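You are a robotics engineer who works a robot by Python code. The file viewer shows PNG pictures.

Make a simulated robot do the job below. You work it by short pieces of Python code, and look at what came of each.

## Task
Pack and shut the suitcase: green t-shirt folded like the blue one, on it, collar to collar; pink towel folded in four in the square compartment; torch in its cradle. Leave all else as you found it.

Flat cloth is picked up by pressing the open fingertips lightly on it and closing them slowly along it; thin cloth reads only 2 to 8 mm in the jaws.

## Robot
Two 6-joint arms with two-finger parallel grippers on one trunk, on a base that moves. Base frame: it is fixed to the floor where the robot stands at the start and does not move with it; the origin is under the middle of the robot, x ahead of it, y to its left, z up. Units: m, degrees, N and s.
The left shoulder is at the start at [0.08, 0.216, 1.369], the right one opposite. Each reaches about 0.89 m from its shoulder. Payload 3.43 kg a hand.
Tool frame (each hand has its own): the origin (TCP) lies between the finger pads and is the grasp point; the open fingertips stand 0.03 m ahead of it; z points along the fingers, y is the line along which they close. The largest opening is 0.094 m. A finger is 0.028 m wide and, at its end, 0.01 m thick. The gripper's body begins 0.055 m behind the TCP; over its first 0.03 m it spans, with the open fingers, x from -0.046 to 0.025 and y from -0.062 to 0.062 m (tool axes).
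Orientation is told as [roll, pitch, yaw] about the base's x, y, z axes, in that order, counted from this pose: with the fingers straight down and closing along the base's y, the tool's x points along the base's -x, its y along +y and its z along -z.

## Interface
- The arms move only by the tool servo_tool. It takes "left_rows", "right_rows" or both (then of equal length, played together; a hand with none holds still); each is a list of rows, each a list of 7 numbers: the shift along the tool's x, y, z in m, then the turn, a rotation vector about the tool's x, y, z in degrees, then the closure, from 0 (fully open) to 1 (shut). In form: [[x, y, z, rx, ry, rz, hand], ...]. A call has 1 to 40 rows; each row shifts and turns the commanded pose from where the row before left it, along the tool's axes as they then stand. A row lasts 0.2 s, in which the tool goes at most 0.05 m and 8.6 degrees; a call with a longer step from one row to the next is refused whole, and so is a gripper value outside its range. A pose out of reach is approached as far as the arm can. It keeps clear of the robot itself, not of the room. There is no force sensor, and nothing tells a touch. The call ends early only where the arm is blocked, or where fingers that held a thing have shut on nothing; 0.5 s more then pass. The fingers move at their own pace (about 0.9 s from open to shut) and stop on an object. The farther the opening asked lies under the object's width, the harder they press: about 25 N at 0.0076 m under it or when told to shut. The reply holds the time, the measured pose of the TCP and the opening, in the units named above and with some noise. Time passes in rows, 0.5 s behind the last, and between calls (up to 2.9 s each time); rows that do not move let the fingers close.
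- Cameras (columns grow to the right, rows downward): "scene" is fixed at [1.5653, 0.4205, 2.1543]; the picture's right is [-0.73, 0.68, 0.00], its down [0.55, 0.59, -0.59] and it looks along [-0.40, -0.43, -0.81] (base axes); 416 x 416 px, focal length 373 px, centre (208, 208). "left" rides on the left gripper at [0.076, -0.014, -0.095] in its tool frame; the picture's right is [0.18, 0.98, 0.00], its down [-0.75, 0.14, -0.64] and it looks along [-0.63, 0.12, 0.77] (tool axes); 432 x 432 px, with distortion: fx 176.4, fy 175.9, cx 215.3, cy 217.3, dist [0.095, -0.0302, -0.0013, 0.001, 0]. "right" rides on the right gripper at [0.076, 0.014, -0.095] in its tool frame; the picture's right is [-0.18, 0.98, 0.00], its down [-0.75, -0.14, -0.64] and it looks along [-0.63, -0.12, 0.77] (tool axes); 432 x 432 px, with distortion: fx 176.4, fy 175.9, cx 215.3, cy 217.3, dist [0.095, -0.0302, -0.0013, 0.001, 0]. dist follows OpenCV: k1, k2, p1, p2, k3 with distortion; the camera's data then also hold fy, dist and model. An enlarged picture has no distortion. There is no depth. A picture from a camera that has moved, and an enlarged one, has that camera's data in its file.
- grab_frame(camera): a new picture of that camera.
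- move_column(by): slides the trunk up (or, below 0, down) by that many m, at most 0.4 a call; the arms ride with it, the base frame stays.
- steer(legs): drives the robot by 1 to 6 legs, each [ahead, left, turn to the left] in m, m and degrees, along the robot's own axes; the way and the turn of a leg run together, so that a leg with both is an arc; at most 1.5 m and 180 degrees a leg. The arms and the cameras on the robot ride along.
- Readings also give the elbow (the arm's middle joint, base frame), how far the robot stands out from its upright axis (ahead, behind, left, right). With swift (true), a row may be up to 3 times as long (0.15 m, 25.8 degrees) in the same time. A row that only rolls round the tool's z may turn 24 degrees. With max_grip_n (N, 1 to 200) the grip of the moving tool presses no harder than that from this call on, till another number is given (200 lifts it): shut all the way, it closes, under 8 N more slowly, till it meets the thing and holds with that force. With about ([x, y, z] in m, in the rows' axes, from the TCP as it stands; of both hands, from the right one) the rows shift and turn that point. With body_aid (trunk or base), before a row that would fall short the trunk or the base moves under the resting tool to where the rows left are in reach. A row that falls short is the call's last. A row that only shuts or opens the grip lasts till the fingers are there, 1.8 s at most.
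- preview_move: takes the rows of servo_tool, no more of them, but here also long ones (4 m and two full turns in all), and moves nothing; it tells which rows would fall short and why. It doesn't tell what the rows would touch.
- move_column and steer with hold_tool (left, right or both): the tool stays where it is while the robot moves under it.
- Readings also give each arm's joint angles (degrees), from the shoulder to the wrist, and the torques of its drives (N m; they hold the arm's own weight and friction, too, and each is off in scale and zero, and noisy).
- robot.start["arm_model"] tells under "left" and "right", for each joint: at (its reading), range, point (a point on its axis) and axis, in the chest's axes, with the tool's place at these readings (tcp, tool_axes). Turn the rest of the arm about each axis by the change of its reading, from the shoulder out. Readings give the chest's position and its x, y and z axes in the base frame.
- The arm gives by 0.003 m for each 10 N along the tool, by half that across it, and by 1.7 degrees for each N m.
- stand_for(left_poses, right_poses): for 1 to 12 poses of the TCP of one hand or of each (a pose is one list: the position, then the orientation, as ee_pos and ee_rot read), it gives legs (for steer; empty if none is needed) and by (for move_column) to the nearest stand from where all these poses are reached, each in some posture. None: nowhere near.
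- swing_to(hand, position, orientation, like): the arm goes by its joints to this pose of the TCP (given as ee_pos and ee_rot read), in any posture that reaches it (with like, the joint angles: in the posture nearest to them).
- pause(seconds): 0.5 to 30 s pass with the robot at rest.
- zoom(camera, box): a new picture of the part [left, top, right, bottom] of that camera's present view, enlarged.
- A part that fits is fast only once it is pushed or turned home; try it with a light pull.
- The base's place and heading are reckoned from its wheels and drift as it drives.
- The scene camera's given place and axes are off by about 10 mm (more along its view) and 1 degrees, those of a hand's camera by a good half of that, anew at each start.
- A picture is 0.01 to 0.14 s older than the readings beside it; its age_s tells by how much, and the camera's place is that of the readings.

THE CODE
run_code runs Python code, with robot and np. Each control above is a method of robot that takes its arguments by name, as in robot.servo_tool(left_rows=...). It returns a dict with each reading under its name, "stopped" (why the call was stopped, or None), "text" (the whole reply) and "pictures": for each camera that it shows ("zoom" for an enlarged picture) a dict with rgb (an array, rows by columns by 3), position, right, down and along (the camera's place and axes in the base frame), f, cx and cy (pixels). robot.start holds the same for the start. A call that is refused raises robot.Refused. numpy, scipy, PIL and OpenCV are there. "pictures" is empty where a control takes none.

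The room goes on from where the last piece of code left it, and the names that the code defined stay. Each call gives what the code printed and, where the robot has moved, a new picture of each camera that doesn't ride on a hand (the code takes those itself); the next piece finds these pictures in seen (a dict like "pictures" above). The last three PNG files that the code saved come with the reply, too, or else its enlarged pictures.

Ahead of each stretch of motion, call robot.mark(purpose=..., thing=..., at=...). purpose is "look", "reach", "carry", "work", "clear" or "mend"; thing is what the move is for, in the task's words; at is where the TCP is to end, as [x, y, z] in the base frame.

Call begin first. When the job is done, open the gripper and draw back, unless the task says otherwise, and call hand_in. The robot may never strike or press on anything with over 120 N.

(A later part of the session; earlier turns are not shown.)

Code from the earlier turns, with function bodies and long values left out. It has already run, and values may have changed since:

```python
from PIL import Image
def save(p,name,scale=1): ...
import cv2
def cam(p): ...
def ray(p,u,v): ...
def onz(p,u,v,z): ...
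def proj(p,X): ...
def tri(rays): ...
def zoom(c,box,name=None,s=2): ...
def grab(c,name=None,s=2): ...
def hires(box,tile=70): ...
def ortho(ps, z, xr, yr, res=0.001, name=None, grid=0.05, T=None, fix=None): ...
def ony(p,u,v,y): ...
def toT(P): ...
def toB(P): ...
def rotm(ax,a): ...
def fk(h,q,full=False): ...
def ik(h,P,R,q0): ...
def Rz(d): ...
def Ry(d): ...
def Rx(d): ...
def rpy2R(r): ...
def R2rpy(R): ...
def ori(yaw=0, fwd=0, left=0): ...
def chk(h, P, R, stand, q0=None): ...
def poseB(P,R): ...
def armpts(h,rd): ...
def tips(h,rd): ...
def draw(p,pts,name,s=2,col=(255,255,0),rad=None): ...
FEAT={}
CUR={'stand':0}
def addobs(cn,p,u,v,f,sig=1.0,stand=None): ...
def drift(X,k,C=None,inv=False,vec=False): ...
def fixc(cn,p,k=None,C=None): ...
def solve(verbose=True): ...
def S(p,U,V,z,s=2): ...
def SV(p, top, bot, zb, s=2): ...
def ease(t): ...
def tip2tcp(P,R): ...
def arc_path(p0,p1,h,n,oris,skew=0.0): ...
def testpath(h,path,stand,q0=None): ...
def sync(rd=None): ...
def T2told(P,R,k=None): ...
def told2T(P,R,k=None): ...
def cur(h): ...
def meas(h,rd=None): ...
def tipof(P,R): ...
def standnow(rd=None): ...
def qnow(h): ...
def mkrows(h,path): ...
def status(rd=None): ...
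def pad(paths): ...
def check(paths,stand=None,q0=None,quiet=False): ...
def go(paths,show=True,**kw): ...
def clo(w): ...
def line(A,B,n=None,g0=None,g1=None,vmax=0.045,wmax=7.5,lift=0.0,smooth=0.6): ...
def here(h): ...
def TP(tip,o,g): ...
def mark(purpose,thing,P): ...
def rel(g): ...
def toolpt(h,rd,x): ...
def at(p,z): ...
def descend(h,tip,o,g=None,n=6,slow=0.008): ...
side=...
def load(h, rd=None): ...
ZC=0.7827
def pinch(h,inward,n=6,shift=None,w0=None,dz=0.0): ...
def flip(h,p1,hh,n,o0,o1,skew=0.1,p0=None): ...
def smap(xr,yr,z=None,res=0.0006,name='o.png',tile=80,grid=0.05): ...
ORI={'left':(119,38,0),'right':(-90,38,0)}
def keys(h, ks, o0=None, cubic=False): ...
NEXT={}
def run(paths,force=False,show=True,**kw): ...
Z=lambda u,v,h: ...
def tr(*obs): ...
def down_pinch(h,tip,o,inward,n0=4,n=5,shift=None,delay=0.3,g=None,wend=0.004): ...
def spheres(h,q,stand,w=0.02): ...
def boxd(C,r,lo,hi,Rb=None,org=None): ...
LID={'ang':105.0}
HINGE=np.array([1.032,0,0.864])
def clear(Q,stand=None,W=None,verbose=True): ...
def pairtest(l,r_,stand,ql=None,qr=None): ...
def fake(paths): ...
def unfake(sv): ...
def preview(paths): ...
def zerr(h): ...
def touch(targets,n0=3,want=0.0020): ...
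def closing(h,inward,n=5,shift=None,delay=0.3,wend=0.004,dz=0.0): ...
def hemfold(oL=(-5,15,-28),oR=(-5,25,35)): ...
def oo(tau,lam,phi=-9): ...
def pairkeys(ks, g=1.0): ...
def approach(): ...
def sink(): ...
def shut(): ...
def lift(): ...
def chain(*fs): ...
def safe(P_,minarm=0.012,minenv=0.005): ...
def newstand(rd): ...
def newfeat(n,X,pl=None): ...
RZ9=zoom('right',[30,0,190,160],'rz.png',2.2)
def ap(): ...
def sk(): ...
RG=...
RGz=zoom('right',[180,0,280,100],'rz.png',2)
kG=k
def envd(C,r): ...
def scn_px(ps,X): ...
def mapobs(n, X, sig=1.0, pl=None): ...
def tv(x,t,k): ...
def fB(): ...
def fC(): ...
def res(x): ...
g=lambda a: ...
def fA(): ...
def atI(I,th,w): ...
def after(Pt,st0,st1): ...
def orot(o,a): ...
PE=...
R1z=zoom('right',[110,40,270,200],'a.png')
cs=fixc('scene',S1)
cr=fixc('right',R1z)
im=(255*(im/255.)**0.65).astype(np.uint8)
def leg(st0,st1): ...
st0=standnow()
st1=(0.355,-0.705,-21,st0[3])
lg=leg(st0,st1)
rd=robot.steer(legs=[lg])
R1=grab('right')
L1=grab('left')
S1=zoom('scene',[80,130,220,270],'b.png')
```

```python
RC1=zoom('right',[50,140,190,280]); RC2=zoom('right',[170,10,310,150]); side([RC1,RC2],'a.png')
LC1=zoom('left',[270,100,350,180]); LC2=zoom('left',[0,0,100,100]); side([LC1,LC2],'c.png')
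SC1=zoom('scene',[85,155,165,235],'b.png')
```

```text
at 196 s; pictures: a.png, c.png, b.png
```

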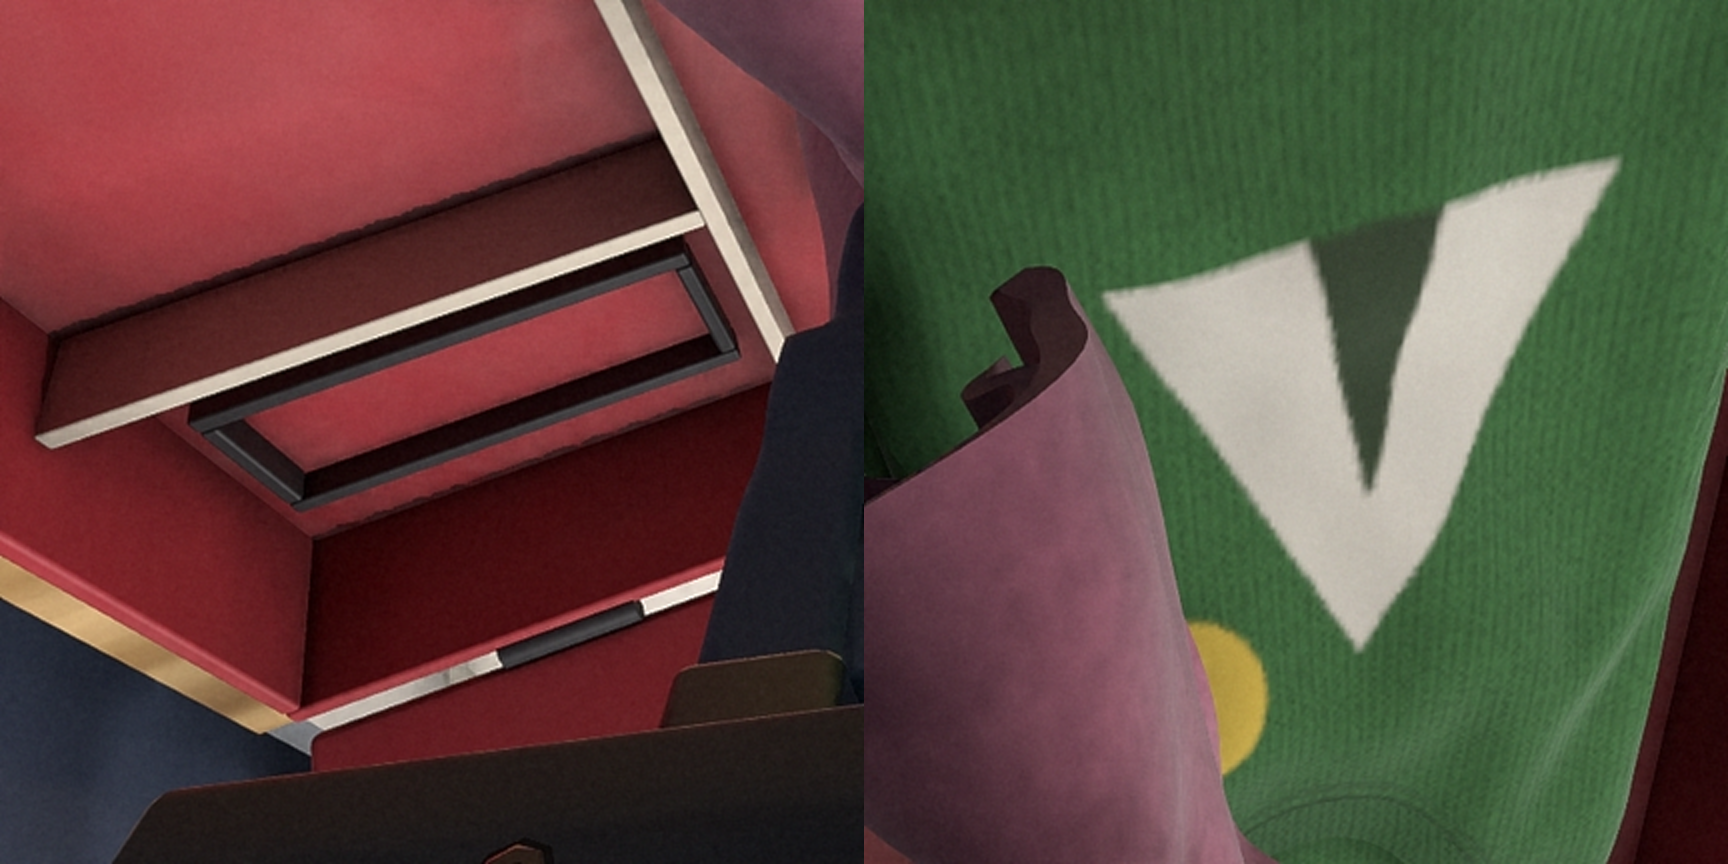

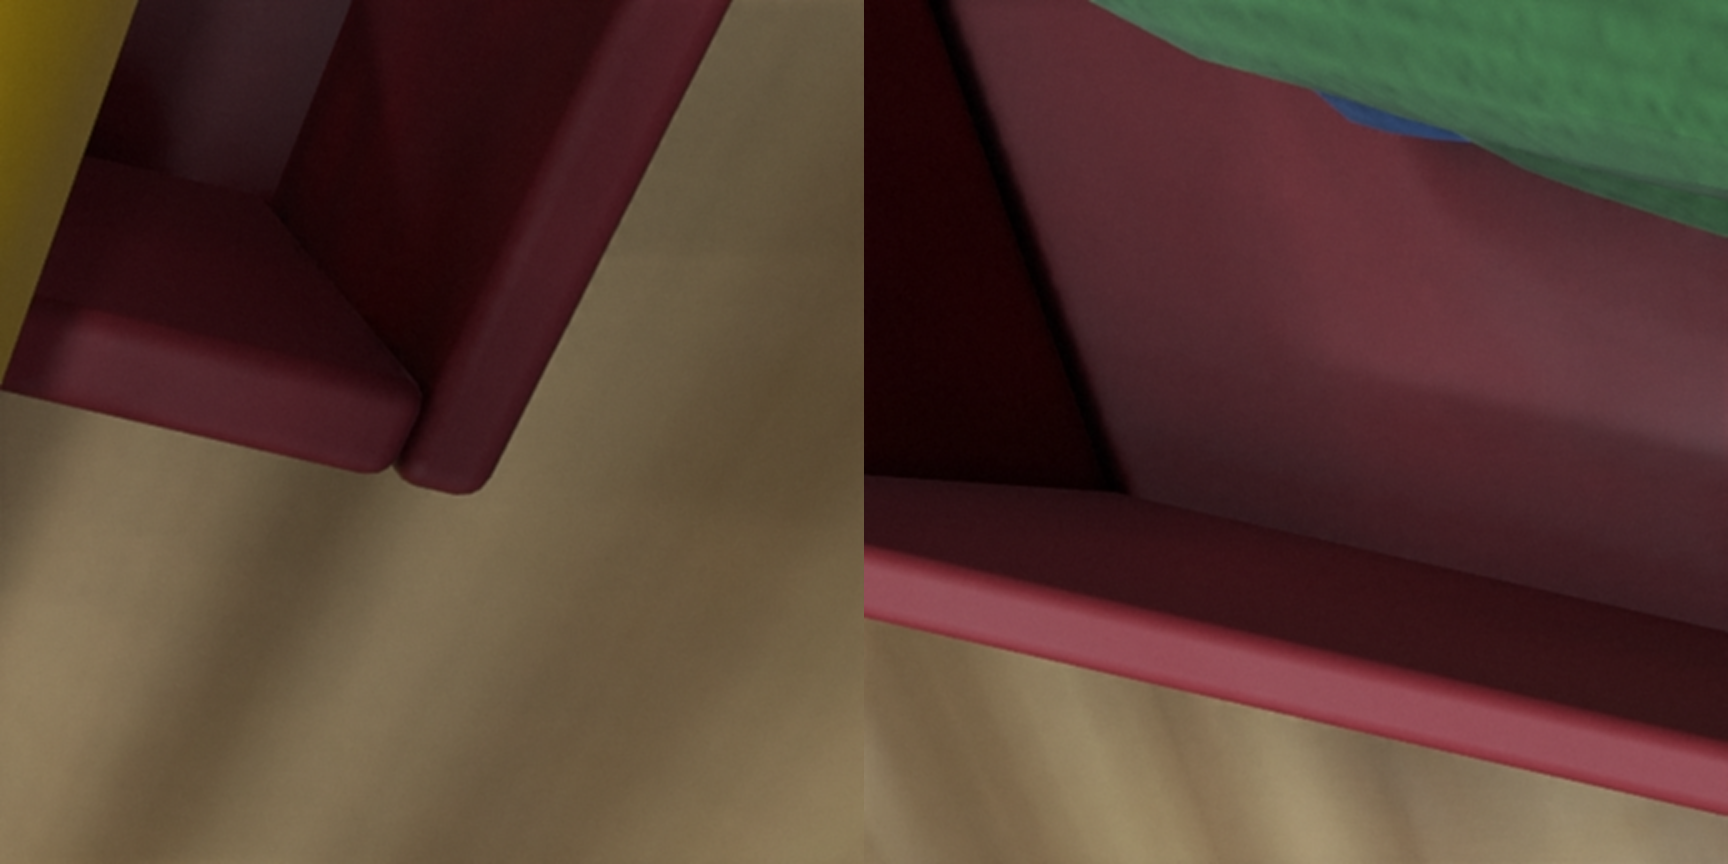

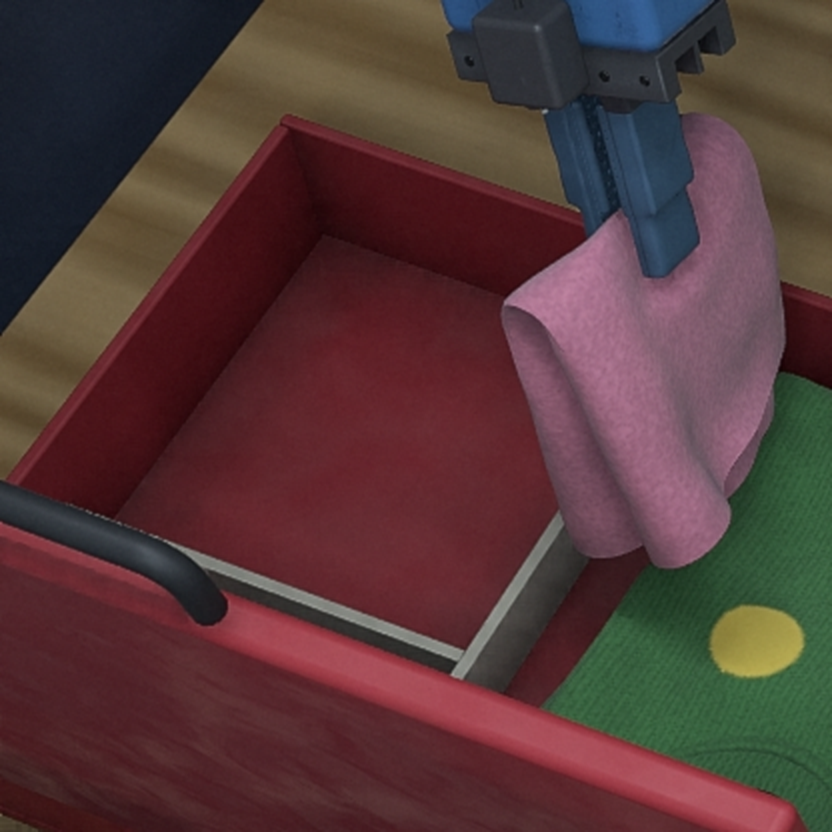

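```python
print({n:toT(FEAT[n][0]).round(3) for n in ('cNL','gapex','gbL')})
print(proj(fixc('right',RC2),FEAT['gapex'][0])*2,proj(fixc('right',RC2),FEAT['gbL'][0])*2,proj(fixc('left',LC1),FEAT['cNL'][0])*2)
k5=CUR['stand']
addobs('left',LC1,484/2,494/2,'cNL',3); addobs('right',RC2,(1360-864)/2,653/2,'gapex',2)
newfeat('dx',(0.922,-0.906,0.827))
addobs('right',RZ9,552/2,490/2,'dx',2,stand=2); addobs('right',RGz,562/2,686/2,'dx',2,stand=kG); addobs('right',RC1,702/2,219/2,'dx',2); addobs('scene',SC1,460/2,656/2,'dx',2)
newfeat('crFL',(1.005,-0.923,0.796))
addobs('right',RZ9,391/2,409/2,'crFL',3,stand=2); addobs('right',RGz,400/2,566/2,'crFL',3,stand=kG); addobs('right',RC1,725/2,353/2,'crFL',3)
pb=proj(fixc('right',RC2),FEAT['gbL'][0])[0]*2
cand=[(1620-864,158),(1103-864,293)]; b=min(cand,key=lambda c:np.linalg.norm(pb-c)); print(b); addobs('right',RC2,b[0]/2,b[1]/2,'gbL',2)
solve(); status()
print({n:toT(FEAT[n][0]).round(4) for n in ('cNL','gapex','gbL','dx','crFL')})
```

```text
{'cNL': array([ 0.713, -0.613,  0.86 ]), 'gapex': array([ 0.869, -0.748,  0.831]), 'gbL': array([ 0.788, -0.694,  0.83 ])}
[[505.9222989  660.62128043]] [[755.3944488  175.28831497]] [[457.2871668  499.64476973]]
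(756, 158)
scene [ 0.3 -2.1  5.4] [-0.79  0.07  0.07]
left [-3.4 -0.4  6.9] [-0.11  0.15 -0.01]
right [-0.4  2.7  4.6] [-0.33  0.11  0.08]
z 0.7817 +- 0.0008 D {0: array([0., 0., 0.]), 1: array([-3.2,  0.6, -0.2]), 2: array([-7. , -1.4, -0.1]), 3: array([-8.6,  1.2, -0.3]), 4: array([-5.9,  4.3, -0.7]), 5: array([-6.1,  1.5, -0.1])}
big [('scene', 0, 'known', array([-0.7, -2.1])), ('scene', 0, 'known', array([ 2.5, -2.2])), ('right', 1, 'known', array([-2.7, -0. ]))] rms 0.59
left tip [ 0.7783 -0.5801  0.9053] err mm [0. 0. 0.] deg [0. 0. 0.] w 0.0354 q [  10.  -17.  133.   -2. -106.  100.] tq [-1.51  4.93  7.12 -0.15  0.25 -0.2 ]
right tip [ 0.8168 -0.8501  0.9945] err mm [0. 0. 0.] deg [0. 0. 0.] w 0.0111 q [ -25.   15.  112.   14. -110.   12.] tq [ 0.72 12.75  6.73  0.14  0.33 -0.09]
stand [  0.357  -0.709 -21.276   1.391] clock 195.3 stopped None
{'cNL': array([ 0.7135, -0.6134,  0.8606]), 'gapex': array([ 0.8693, -0.748 ,  0.8313]), 'gbL': array([ 0.7883, -0.6939,  0.8314]), 'dx': array([ 0.9221, -0.9047,  0.8267]), 'crFL': array([ 1.0035, -0.9228,  0.7971])}
at 196 s; pictures: none, as the robot has not moved
```

```python
c=fixc('right',RC1); ZF=0.786
for n,(u,v,z) in {'sq far right floor':(53,334,ZF),'sq far left floor':(660,134,ZF),'div right top':(40,442,0.8267),'case far right floor':(314,538,ZF),'case far right top':(301,706,0.8606),'rim right in':(0,535,0.8606),
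  'cr NR in top':(228,425,0.797),'cr FR in top':(303,497,0.797),'cr FL in top':(725,353,0.797),'cr NL in top':(678,270,0.797),'cr FR floor':(306,472,ZF),'cr FL floor':(712,335,ZF),'cr NR out':(200,424,0.797),'cr FR out':(296,511,0.797),'cr FL out':(739,356,0.797)}.items():
    print(n,toT(onz(c,u/2,v/2,z)).round(4))
for n,(u,v,z) in {'near right floor':(326,235,ZF),'near right top out':(287,116,0.8606),'near right top in':(292,128,0.8606),'right rim':(20,490,0.8606)}.items(): print('scene',n,S(SC1,u,v,z).round(4))
ortho([fixc('right',RC1)],0.797,(0.90,1.04),(-1.11,-0.89),0.00025,'a.png',0.02,T=toB)
R1z=zoom('right',[110,40,270,200])
cs=fixc('scene',SC1); cr=fixc('right',R1z)
im=cv2.resize(np.asarray(R1z['rgb']).astype(np.uint8),None,fx=2,fy=2,interpolation=cv2.INTER_CUBIC); im=(255*(im/255.)**0.65).astype(np.uint8)
for (u,v),col in [((600,558),(0,255,0)),((680,567),(0,255,255)),((740,485),(255,0,0))]:
    for z in np.arange(0.84,0.93,0.01):
        X=onz(cs,u/2,v/2,z); a,b=proj(cr,X)[0]*2; cv2.circle(im,(int(a),int(b)),2,col,-1); cv2.putText(im,'%d'%round(z*100),(int(a)+3,int(b)),cv2.FONT_HERSHEY_SIMPLEX,0.35,col,1)
    print([S(SC1,u,v,z).round(3) for z in (0.86,0.88,0.9)])
Image.fromarray(im).save('b.png')
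```

```text
sq far right floor [ 0.9183 -1.1003  0.786 ]
sq far left floor [ 0.9181 -0.9105  0.786 ]
div right top [ 0.9225 -1.0996  0.8267]
case far right floor [ 1.0369 -1.0999  0.786 ]
case far right top [ 1.036  -1.0994  0.8606]
rim right in [ 0.9203 -1.1013  0.8606]
cr NR in top [ 0.9625 -1.0781  0.797 ]
cr FR in top [ 1.0039 -1.0811  0.797 ]
cr FL in top [ 1.0039 -0.923   0.797 ]
cr NL in top [ 0.961  -0.9236  0.797 ]
cr FR floor [ 1.0032 -1.0803  0.786 ]
cr FL floor [ 1.0037 -0.9262  0.786 ]
cr NR out [ 0.9585 -1.0844  0.797 ]
cr FR out [ 1.0093 -1.0874  0.797 ]
cr FL out [ 1.0076 -0.919   0.797 ]
scene near right floor [ 0.7247 -1.0993  0.786 ]
scene near right top out [ 0.7206 -1.1047  0.8606]
scene near right top in [ 0.7257 -1.0988  0.8606]
scene right rim [ 0.9406 -1.0952  0.8606]
[array([ 0.874, -0.86 ,  0.86 ]), array([ 0.885, -0.85 ,  0.88 ]), array([ 0.897, -0.84 ,  0.9  ])]
[array([ 0.865, -0.828,  0.86 ]), array([ 0.876, -0.818,  0.88 ]), array([ 0.888, -0.809,  0.9  ])]
[array([ 0.819, -0.825,  0.86 ]), array([ 0.831, -0.816,  0.88 ]), array([ 0.843, -0.807,  0.9  ])]
at 196 s; pictures: a.png, b.png
```

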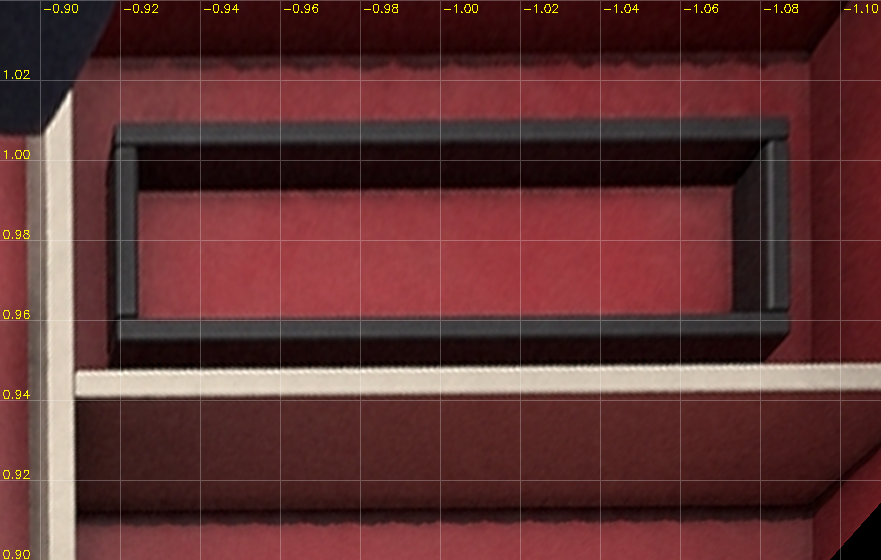

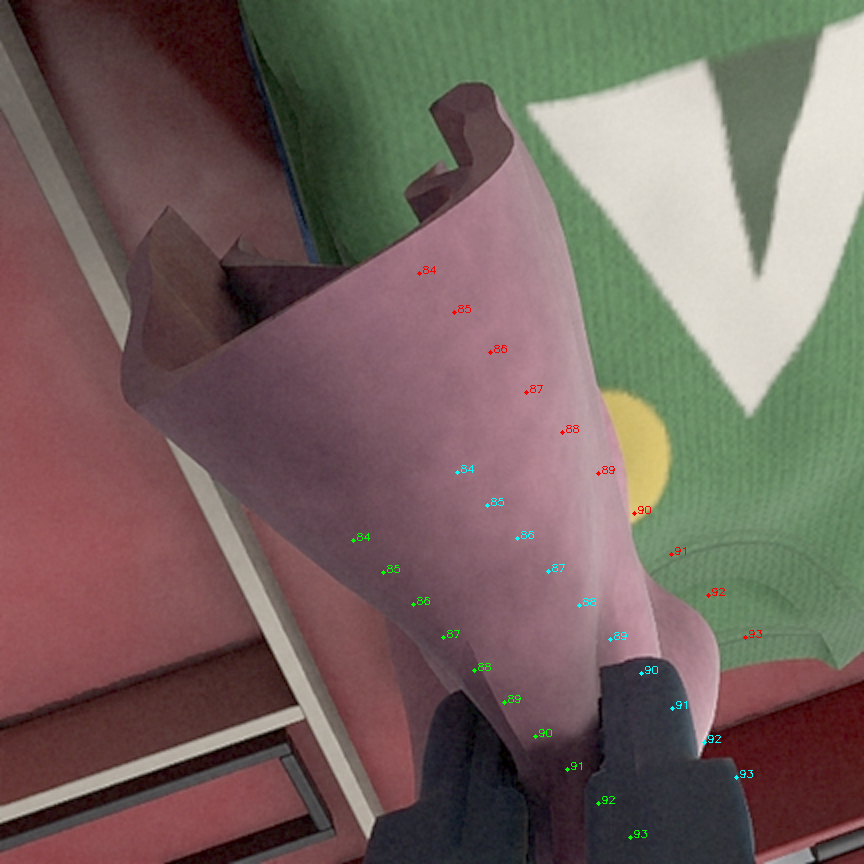

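```python
print(toT(onz(cr,168/2,207/2,0.856)).round(3),toT(onz(cr,432/2,105/2,0.856)).round(3))
def envd0(C,r):
    D={}
    D['table']=boxd(C[:-8],r[:-8],(0.49,-1.21,0.7),(1.15,0.095,ZC)).min()
    D['case']=min(boxd(C,r,lo,hi).min() for lo,hi in [((0.713,-1.107,ZC),(0.726,-0.612,0.861)),((0.713,-0.622,ZC),(1.043,-0.611,0.861)),((0.713,-1.107,ZC),(1.043,-1.099,0.861)),((1.035,-1.107,ZC),(1.044,-0.612,0.861))])
    D['lid']=boxd(C,r,(-0.325,-1.107,0),(0,-0.608,0.025),Ry(LID['ang']),HINGE).min()
    D['wall']=(C[:,1]-r).min()+1.27
    return D
print(HINGE)
def fF(): return {'right':keys('right',[(4,(0.818,-0.866,0.953),(0,8,17),1),(7,(0.819,-0.905,0.929),(0,4,22),1),(10,(0.820,-0.953,0.899),(0,1,24),1),(14,(0.820,-1.002,0.858),(0,0,22),1)])}
def fG(): return {'right':keys('right',[(3,(0.820,-1.03,0.827),(0,0,16),1),(6,(0.820,-1.043,0.801),(0,0,12),1),(8,(0.820,-1.043,0.801),(0,0,10),clo(0.034)),(13,(0.82,-1.055,0.86),(0,0,8),clo(0.034))])}
safe(chain(fF,fG),minenv=-0.01)
PF=fF()
if safe(PF):
    rd=run(PF,show=False); status()
    R1=grab('right'); R1z=zoom('right',[140,20,400,280]); side([R1,R1z],'a.png')
    S1=zoom('scene',[85,155,165,235],'b.png')
```

```text
[ 0.778 -0.88   0.856] [ 0.774 -0.826  0.856]
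[1.032 0.    0.864]
right 27 ikerr 0.0001 at 14 qmin [ -25.   15.   67.    8. -110.  -18.] qmax [ -3.  23. 111.  25. -93.  11.] dq 3.4 step 0.021 2.5
clear {'l_case': (0.049, 26), 'r_case': (0.004, 22)}
every row is in reach
right 14 ikerr 0.0001 at 13 qmin [ -25.   15.   76.   15. -110.  -14.] qmax [  -3.   22.  111.   25. -104.   11.] dq 3.4 step 0.021 2.4
clear {'l_case': (0.049, 13), 'r_case': (0.058, 13)}
every row is in reach
left tip [ 0.7784 -0.5785  0.905 ] err mm [ 0.1  1.6 -0.3] deg [-0.1  0.   0. ] w 0.0354 q [  10.  -17.  133.   -2. -106.  100.] tq [-0.89  4.72  6.99 -0.05  0.22 -0.25]
right tip [ 0.8206 -1.0011  0.8583] err mm [0.6 1.1 0.4] deg [-0.3  0.  -0.1] w 0.0111 q [  -3.   22.   76.   21. -104.  -14.] tq [ 0.96 16.06  6.72  0.47 -0.11 -0.15]
stand [  0.357  -0.707 -21.259   1.391] clock 199.6 stopped None
at 200 s; pictures: scene, a.png, b.png
```

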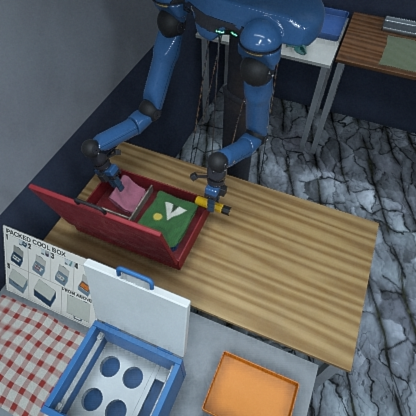

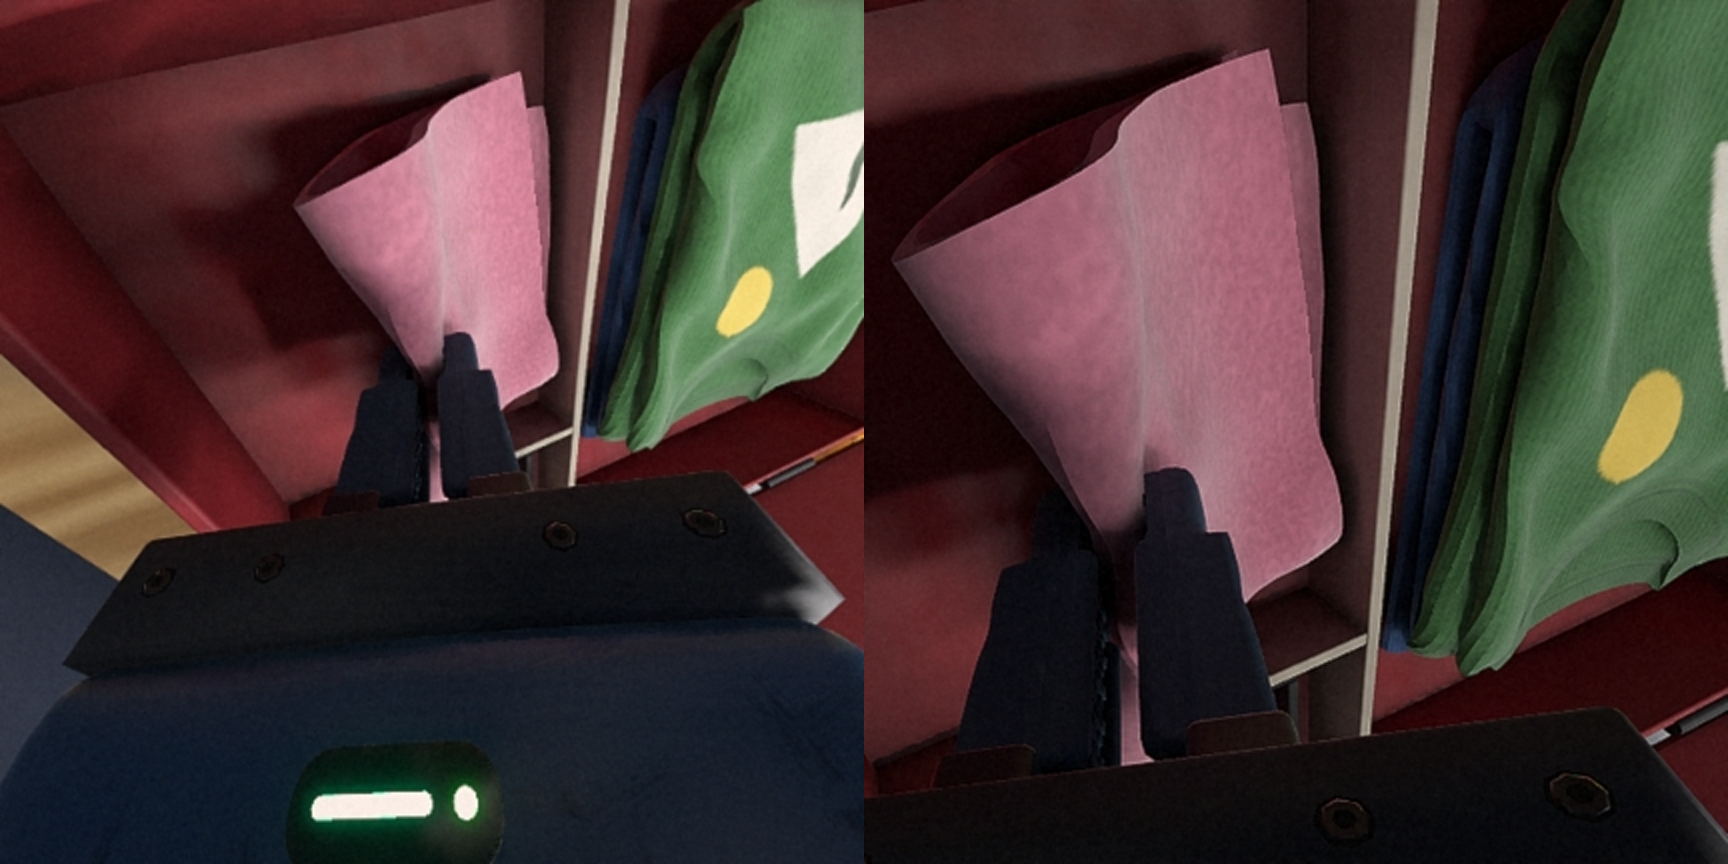

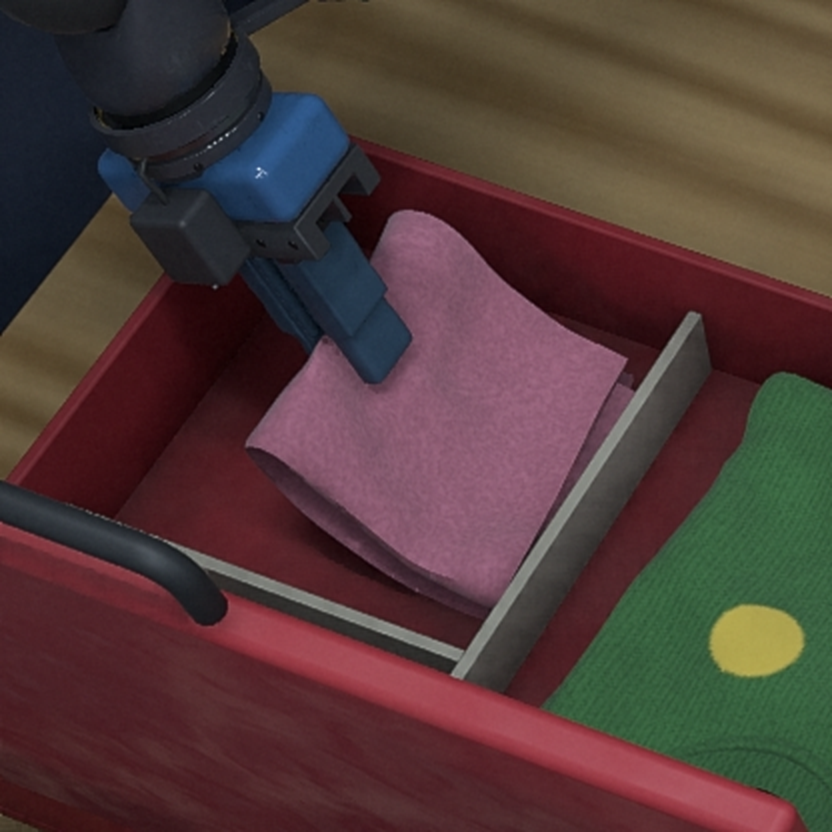

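```python
k=CUR['stand']
print('near top corner',tr(('scene',S1,k,626,357,2),('right',R1,k,521,72,2)))
print('near fold',tr(('scene',S1,k,400,212,2),('right',R1,k,297,207,2)))
c=fixc('right',R1z)
for n,(u,v,z) in {'L3':(1307,103,0.80),'low':(1235,50,0.79),'far end':(1340,535,0.812),'mid end':(1323,300,0.80)}.items(): print(n,toT(onz(c,(u-864)/2,v/2,z)).round(4))
print('far low',S(S1,487,612,0.792),'far fold',S(S1,248,445,0.85))
```

```text
near top corner (array([ 0.744, -0.928,  0.024]), array([0.0009, 0.0009]))
near fold (array([ 0.756, -1.027,  0.087]), array([0.0032, 0.0032]))
L3 [ 0.7545 -0.9129  0.8   ]
low [ 0.7411 -0.9272  0.79  ]
far end [ 0.8798 -0.906   0.812 ]
mid end [ 0.8017 -0.9069  0.8   ]
far low [ 0.87997353 -0.922207    0.792     ] far fold [ 0.87719029 -1.02809742  0.85      ]
at 200 s; pictures: none, as the robot has not moved
```

```python
g32=clo(0.032)
def fG(): return {'right':keys('right',[(3,(0.823,-1.031,0.829),(0,0,15),1),(6,(0.824,-1.044,0.802),(0,0,10),1),(8,(0.824,-1.044,0.802),(0,0,8),g32),(9,(0.824,-1.045,0.804),(0,0,7),g32),(12,(0.824,-1.056,0.835),(0,0,7),g32),(15,(0.82,-1.06,0.875),(0,2,7),g32)])}
PG=fG()
if safe(PG,minenv=0.003):
    cut=6
    rd=go({'right':PG['right'][:cut]},show=False)
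    if not rd['stopped']:
        mark('clear','pink towel',(0.82,-1.064,0.905))
        rd=go({'right':PG['right'][cut:]},show=False); ORI['right']=NEXT['right']
    status()
    R1=grab('right'); R1z=zoom('right',[140,20,400,280]); side([R1,R1z],'a.png')
    S1=zoom('scene',[85,155,165,235],'b.png')
```

```text
right 15 ikerr 0.0002 at 0 qmin [  -5.   21.   67.    7. -104.  -17.] qmax [ -3.  23.  83.  20. -93. -15.] dq 4.0 step 0.017 2.9
clear {'l_case': (0.05, 0), 'r_case': (0.003, 9)}
every row is in reach
NOT SAFE
at 200 s; pictures: scene
```

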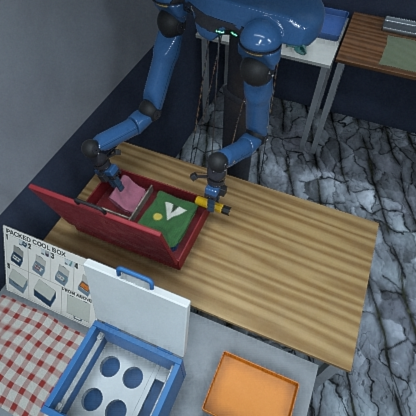

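```python
def fG(): return {'right':keys('right',[(3,(0.823,-1.031,0.829),(0,0,15),1),(6,(0.824,-1.043,0.802),(0,0,9),1),(8,(0.824,-1.043,0.802),(0,0,6),g32),(9,(0.824,-1.044,0.804),(0,0,5),g32),(12,(0.824,-1.053,0.835),(0,0,5),g32),(15,(0.82,-1.06,0.875),(0,2,5),g32)])}
PG=fG()
if safe(PG,minenv=0.005):
    cut=6
    rd=go({'right':PG['right'][:cut]},show=False)
    if not rd['stopped']:
        mark('clear','pink towel',(0.82,-1.064,0.905))
        rd=go({'right':PG['right'][cut:]},show=False); ORI['right']=NEXT['right']
    status()
    R1=grab('right'); R1z=zoom('right',[140,20,400,280]); side([R1,R1z],'a.png')
    S1=zoom('scene',[85,155,165,235],'b.png')
```

```text
right 15 ikerr 0.0002 at 10 qmin [  -6.   21.   67.    5. -104.  -17.] qmax [ -3.  23.  84.  20. -92. -15.] dq 3.9 step 0.017 2.9
clear {'l_case': (0.05, 0), 'r_case': (0.007, 9)}
every row is in reach
left tip [ 0.7786 -0.5786  0.905 ] err mm [ 0.3  1.5 -0.3] deg [-0.1  0.   0. ] w 0.0354 q [  10.  -17.  133.   -2. -106.  100.] tq [-0.98  4.65  7.41 -0.09  0.32 -0.22]
right tip [ 0.8205 -1.0589  0.875 ] err mm [0.6 1.1 0. ] deg [-0.1  0.2  0.1] w 0.0324 q [  -4.   21.   84.    5. -104.  -16.] tq [ 0.37 15.77  6.95  0.04 -0.01 -0.25]
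stand [  0.358  -0.707 -21.259   1.391] clock 203.5 stopped None
at 204 s; pictures: scene, a.png, b.png
```

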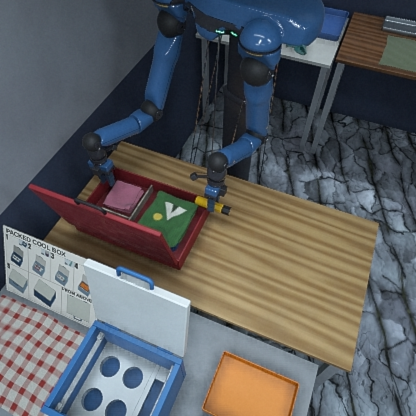

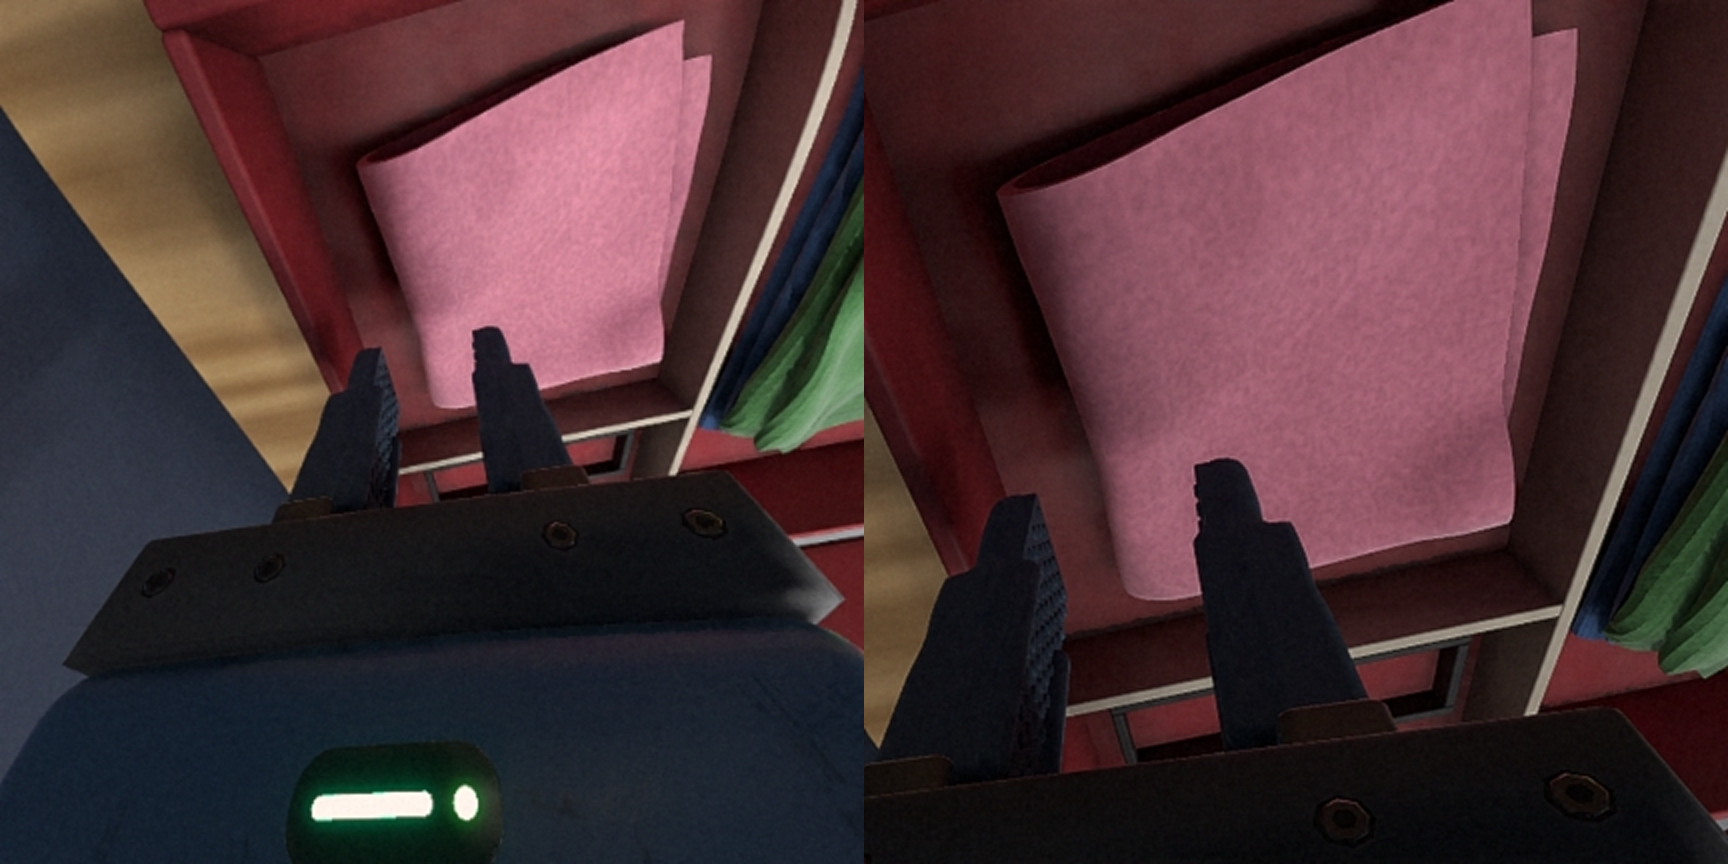

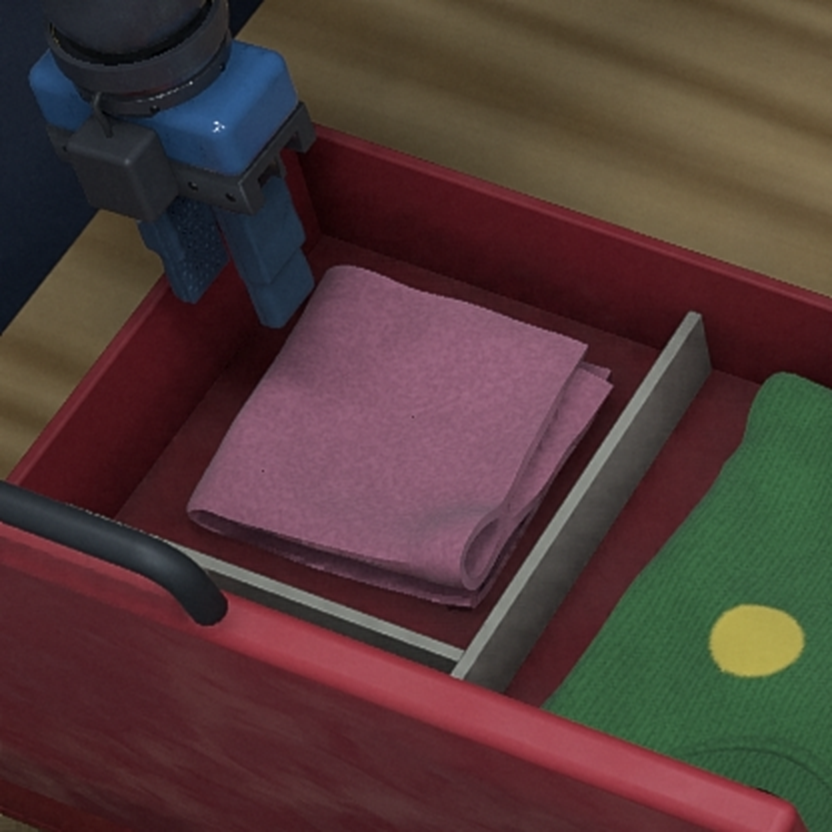

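```python
SH=zoom('scene',[65,185,115,235]); SL=zoom('scene',[20,170,200,290])
side([SH,SL],'a.png')
def crop(p,box,s=6,g=0.7):
    a=np.asarray(p['rgb']).astype(np.uint8)[box[1]:box[3],box[0]:box[2]]; a=cv2.resize(a,None,fx=s,fy=s,interpolation=cv2.INTER_CUBIC); return (255*(a/255.)**g).astype(np.uint8)
Image.fromarray(crop(RG,(40,120,170,250))).save('b.png')
# which older pictures show the handle?
H=toB((1.115,-0.86,1.2))
for n,p in list(globals().items()):
    if isinstance(p,dict) and 'rgb' in p and np.asarray(p['rgb']).shape[0]==432:
        D=H-np.array(p['position']); 
        if D@np.array(p['along'])>0.05:
            u,v=proj(p,H)[0]
            if 0<u<432 and 0<v<432 and np.degrees(np.arccos(D@np.array(p['along'])/np.linalg.norm(D)))<62: print(n,round(u),round(v),round(np.linalg.norm(D),2),round(p['f']))
```

```text
LG 10 2 0.51 176
RG 93 174 0.56 176
at 204 s; pictures: a.png, b.png
```

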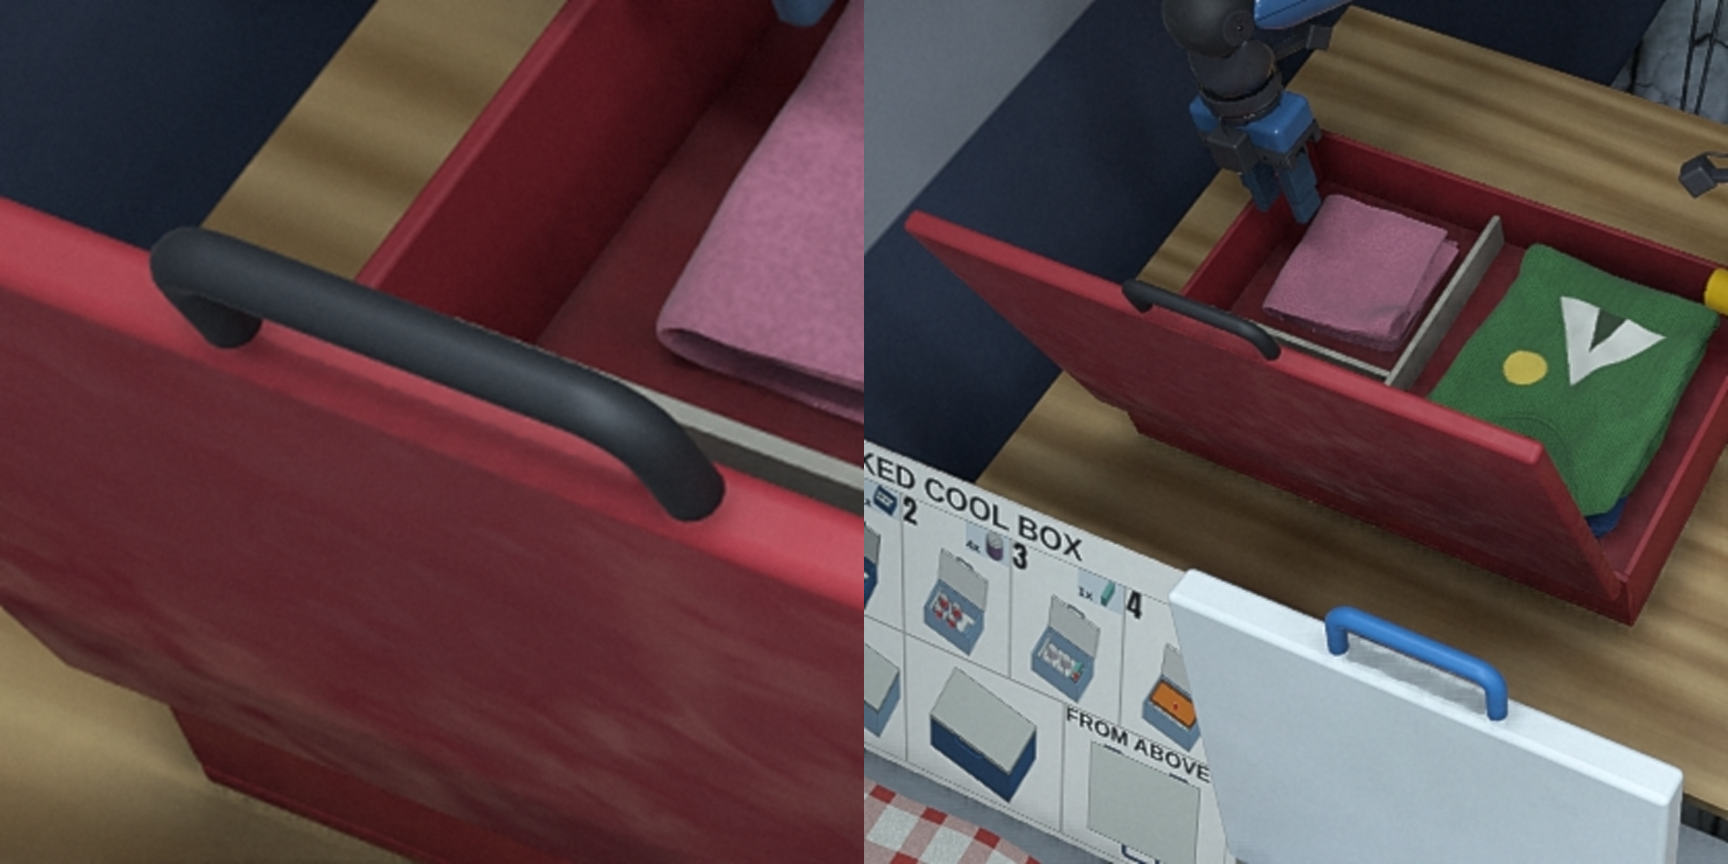

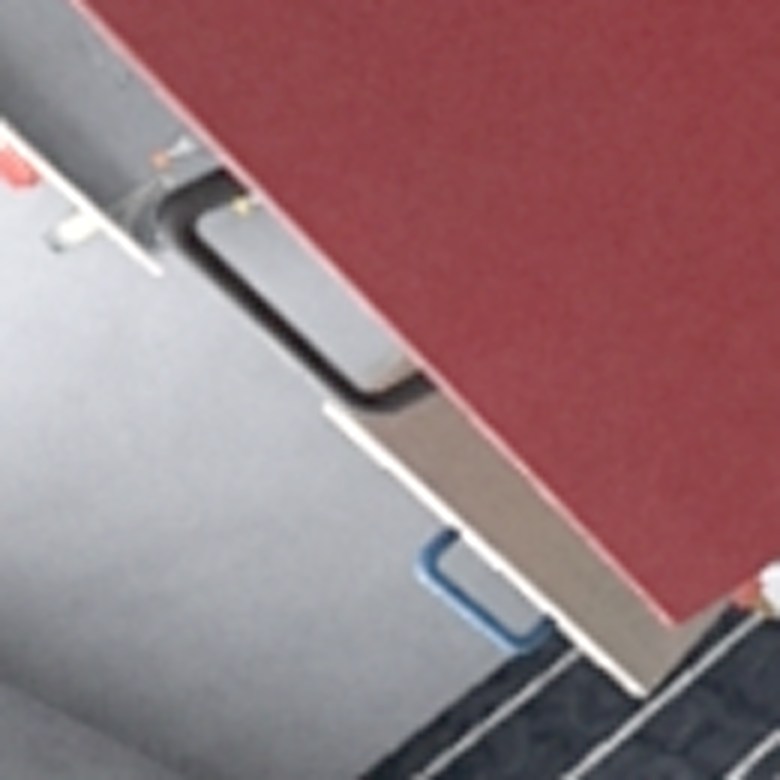

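```python
s_=864/416; k=CUR['stand']
for n,a,b,p in [('R bend',(69.7,155.8),(185,262),SH),('L bend',(102,187),(610,415),SH),('R foot',(79.7,150),(228,322),SH),('L foot',(110.8,183.7),(692,492),SH),('L corner in',(153,224.2),(676,441),SL)]:
    X,e=tr(('right',RG,kG,a[0],a[1],1),('scene',p,k,b[0],b[1],s_)); X[2]+=ZC; d=X-[1.042,0,0.862]
    print(n,X.round(4),e,'r',np.hypot(d[0],d[2]).round(4),'ang',np.degrees(np.arctan2(d[2],-d[0])).round(1))
def onv(p,U,V,v,s):
    a=S(p,U,V,0.8,s); b=S(p,U,V,1.2,s); t=(v-a[1])/(b[1]-a[1]); return a+t*(b-a)
for n,(U,V,v) in {'L in':(676,441,-0.612),'L out':(671,463,-0.612),'R in':(52,211,-1.106),'R out':(42,226,-1.106),'lid foot L out':(752,597,-0.612),'lid foot L in':(758,580,-0.612)}.items(): print(n,onv(SL,U,V,v,s_).round(4))
# hinge knuckle seen by the right hand earlier
c=fixc('right',RC1,k5)
print('hinge',tr(('right',RC1,k5,642,611,2),('right',RGz,kG,938-864,415,2)),tr(('right',RC1,k5,642,611,2),('right',RZ9,2,160,548,2)))
```

```text
R bend [ 1.125  -0.904   1.2067] [0.0012 0.0012] r 0.3546 ang 103.5
L bend [ 1.124  -0.811   1.2087] [0.0007 0.0007] r 0.3563 ang 103.3
R foot [ 1.121  -0.905   1.1827] [0.001 0.001] r 0.3303 ang 103.8
L foot [ 1.121  -0.804   1.1857] [0.0016 0.0016] r 0.3332 ang 103.7
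L corner in [ 1.107  -0.613   1.1797] [0.0001 0.0001] r 0.3243 ang 101.6
L in [ 1.108  -0.612   1.1813]
L out [ 1.1176 -0.612   1.1688]
R in [ 1.1113 -1.106   1.1715]
R out [ 1.1236 -1.106   1.1688]
lid foot L out [ 1.0494 -0.612   0.8571]
lid foot L in [ 1.0374 -0.612   0.8652]
hinge (array([ 1.045, -0.98 ,  0.081]), array([0.0004, 0.0004])) (array([ 0.912, -0.933,  0.164]), array([0.0096, 0.0096]))
at 204 s; pictures: none, as the robot has not moved
```

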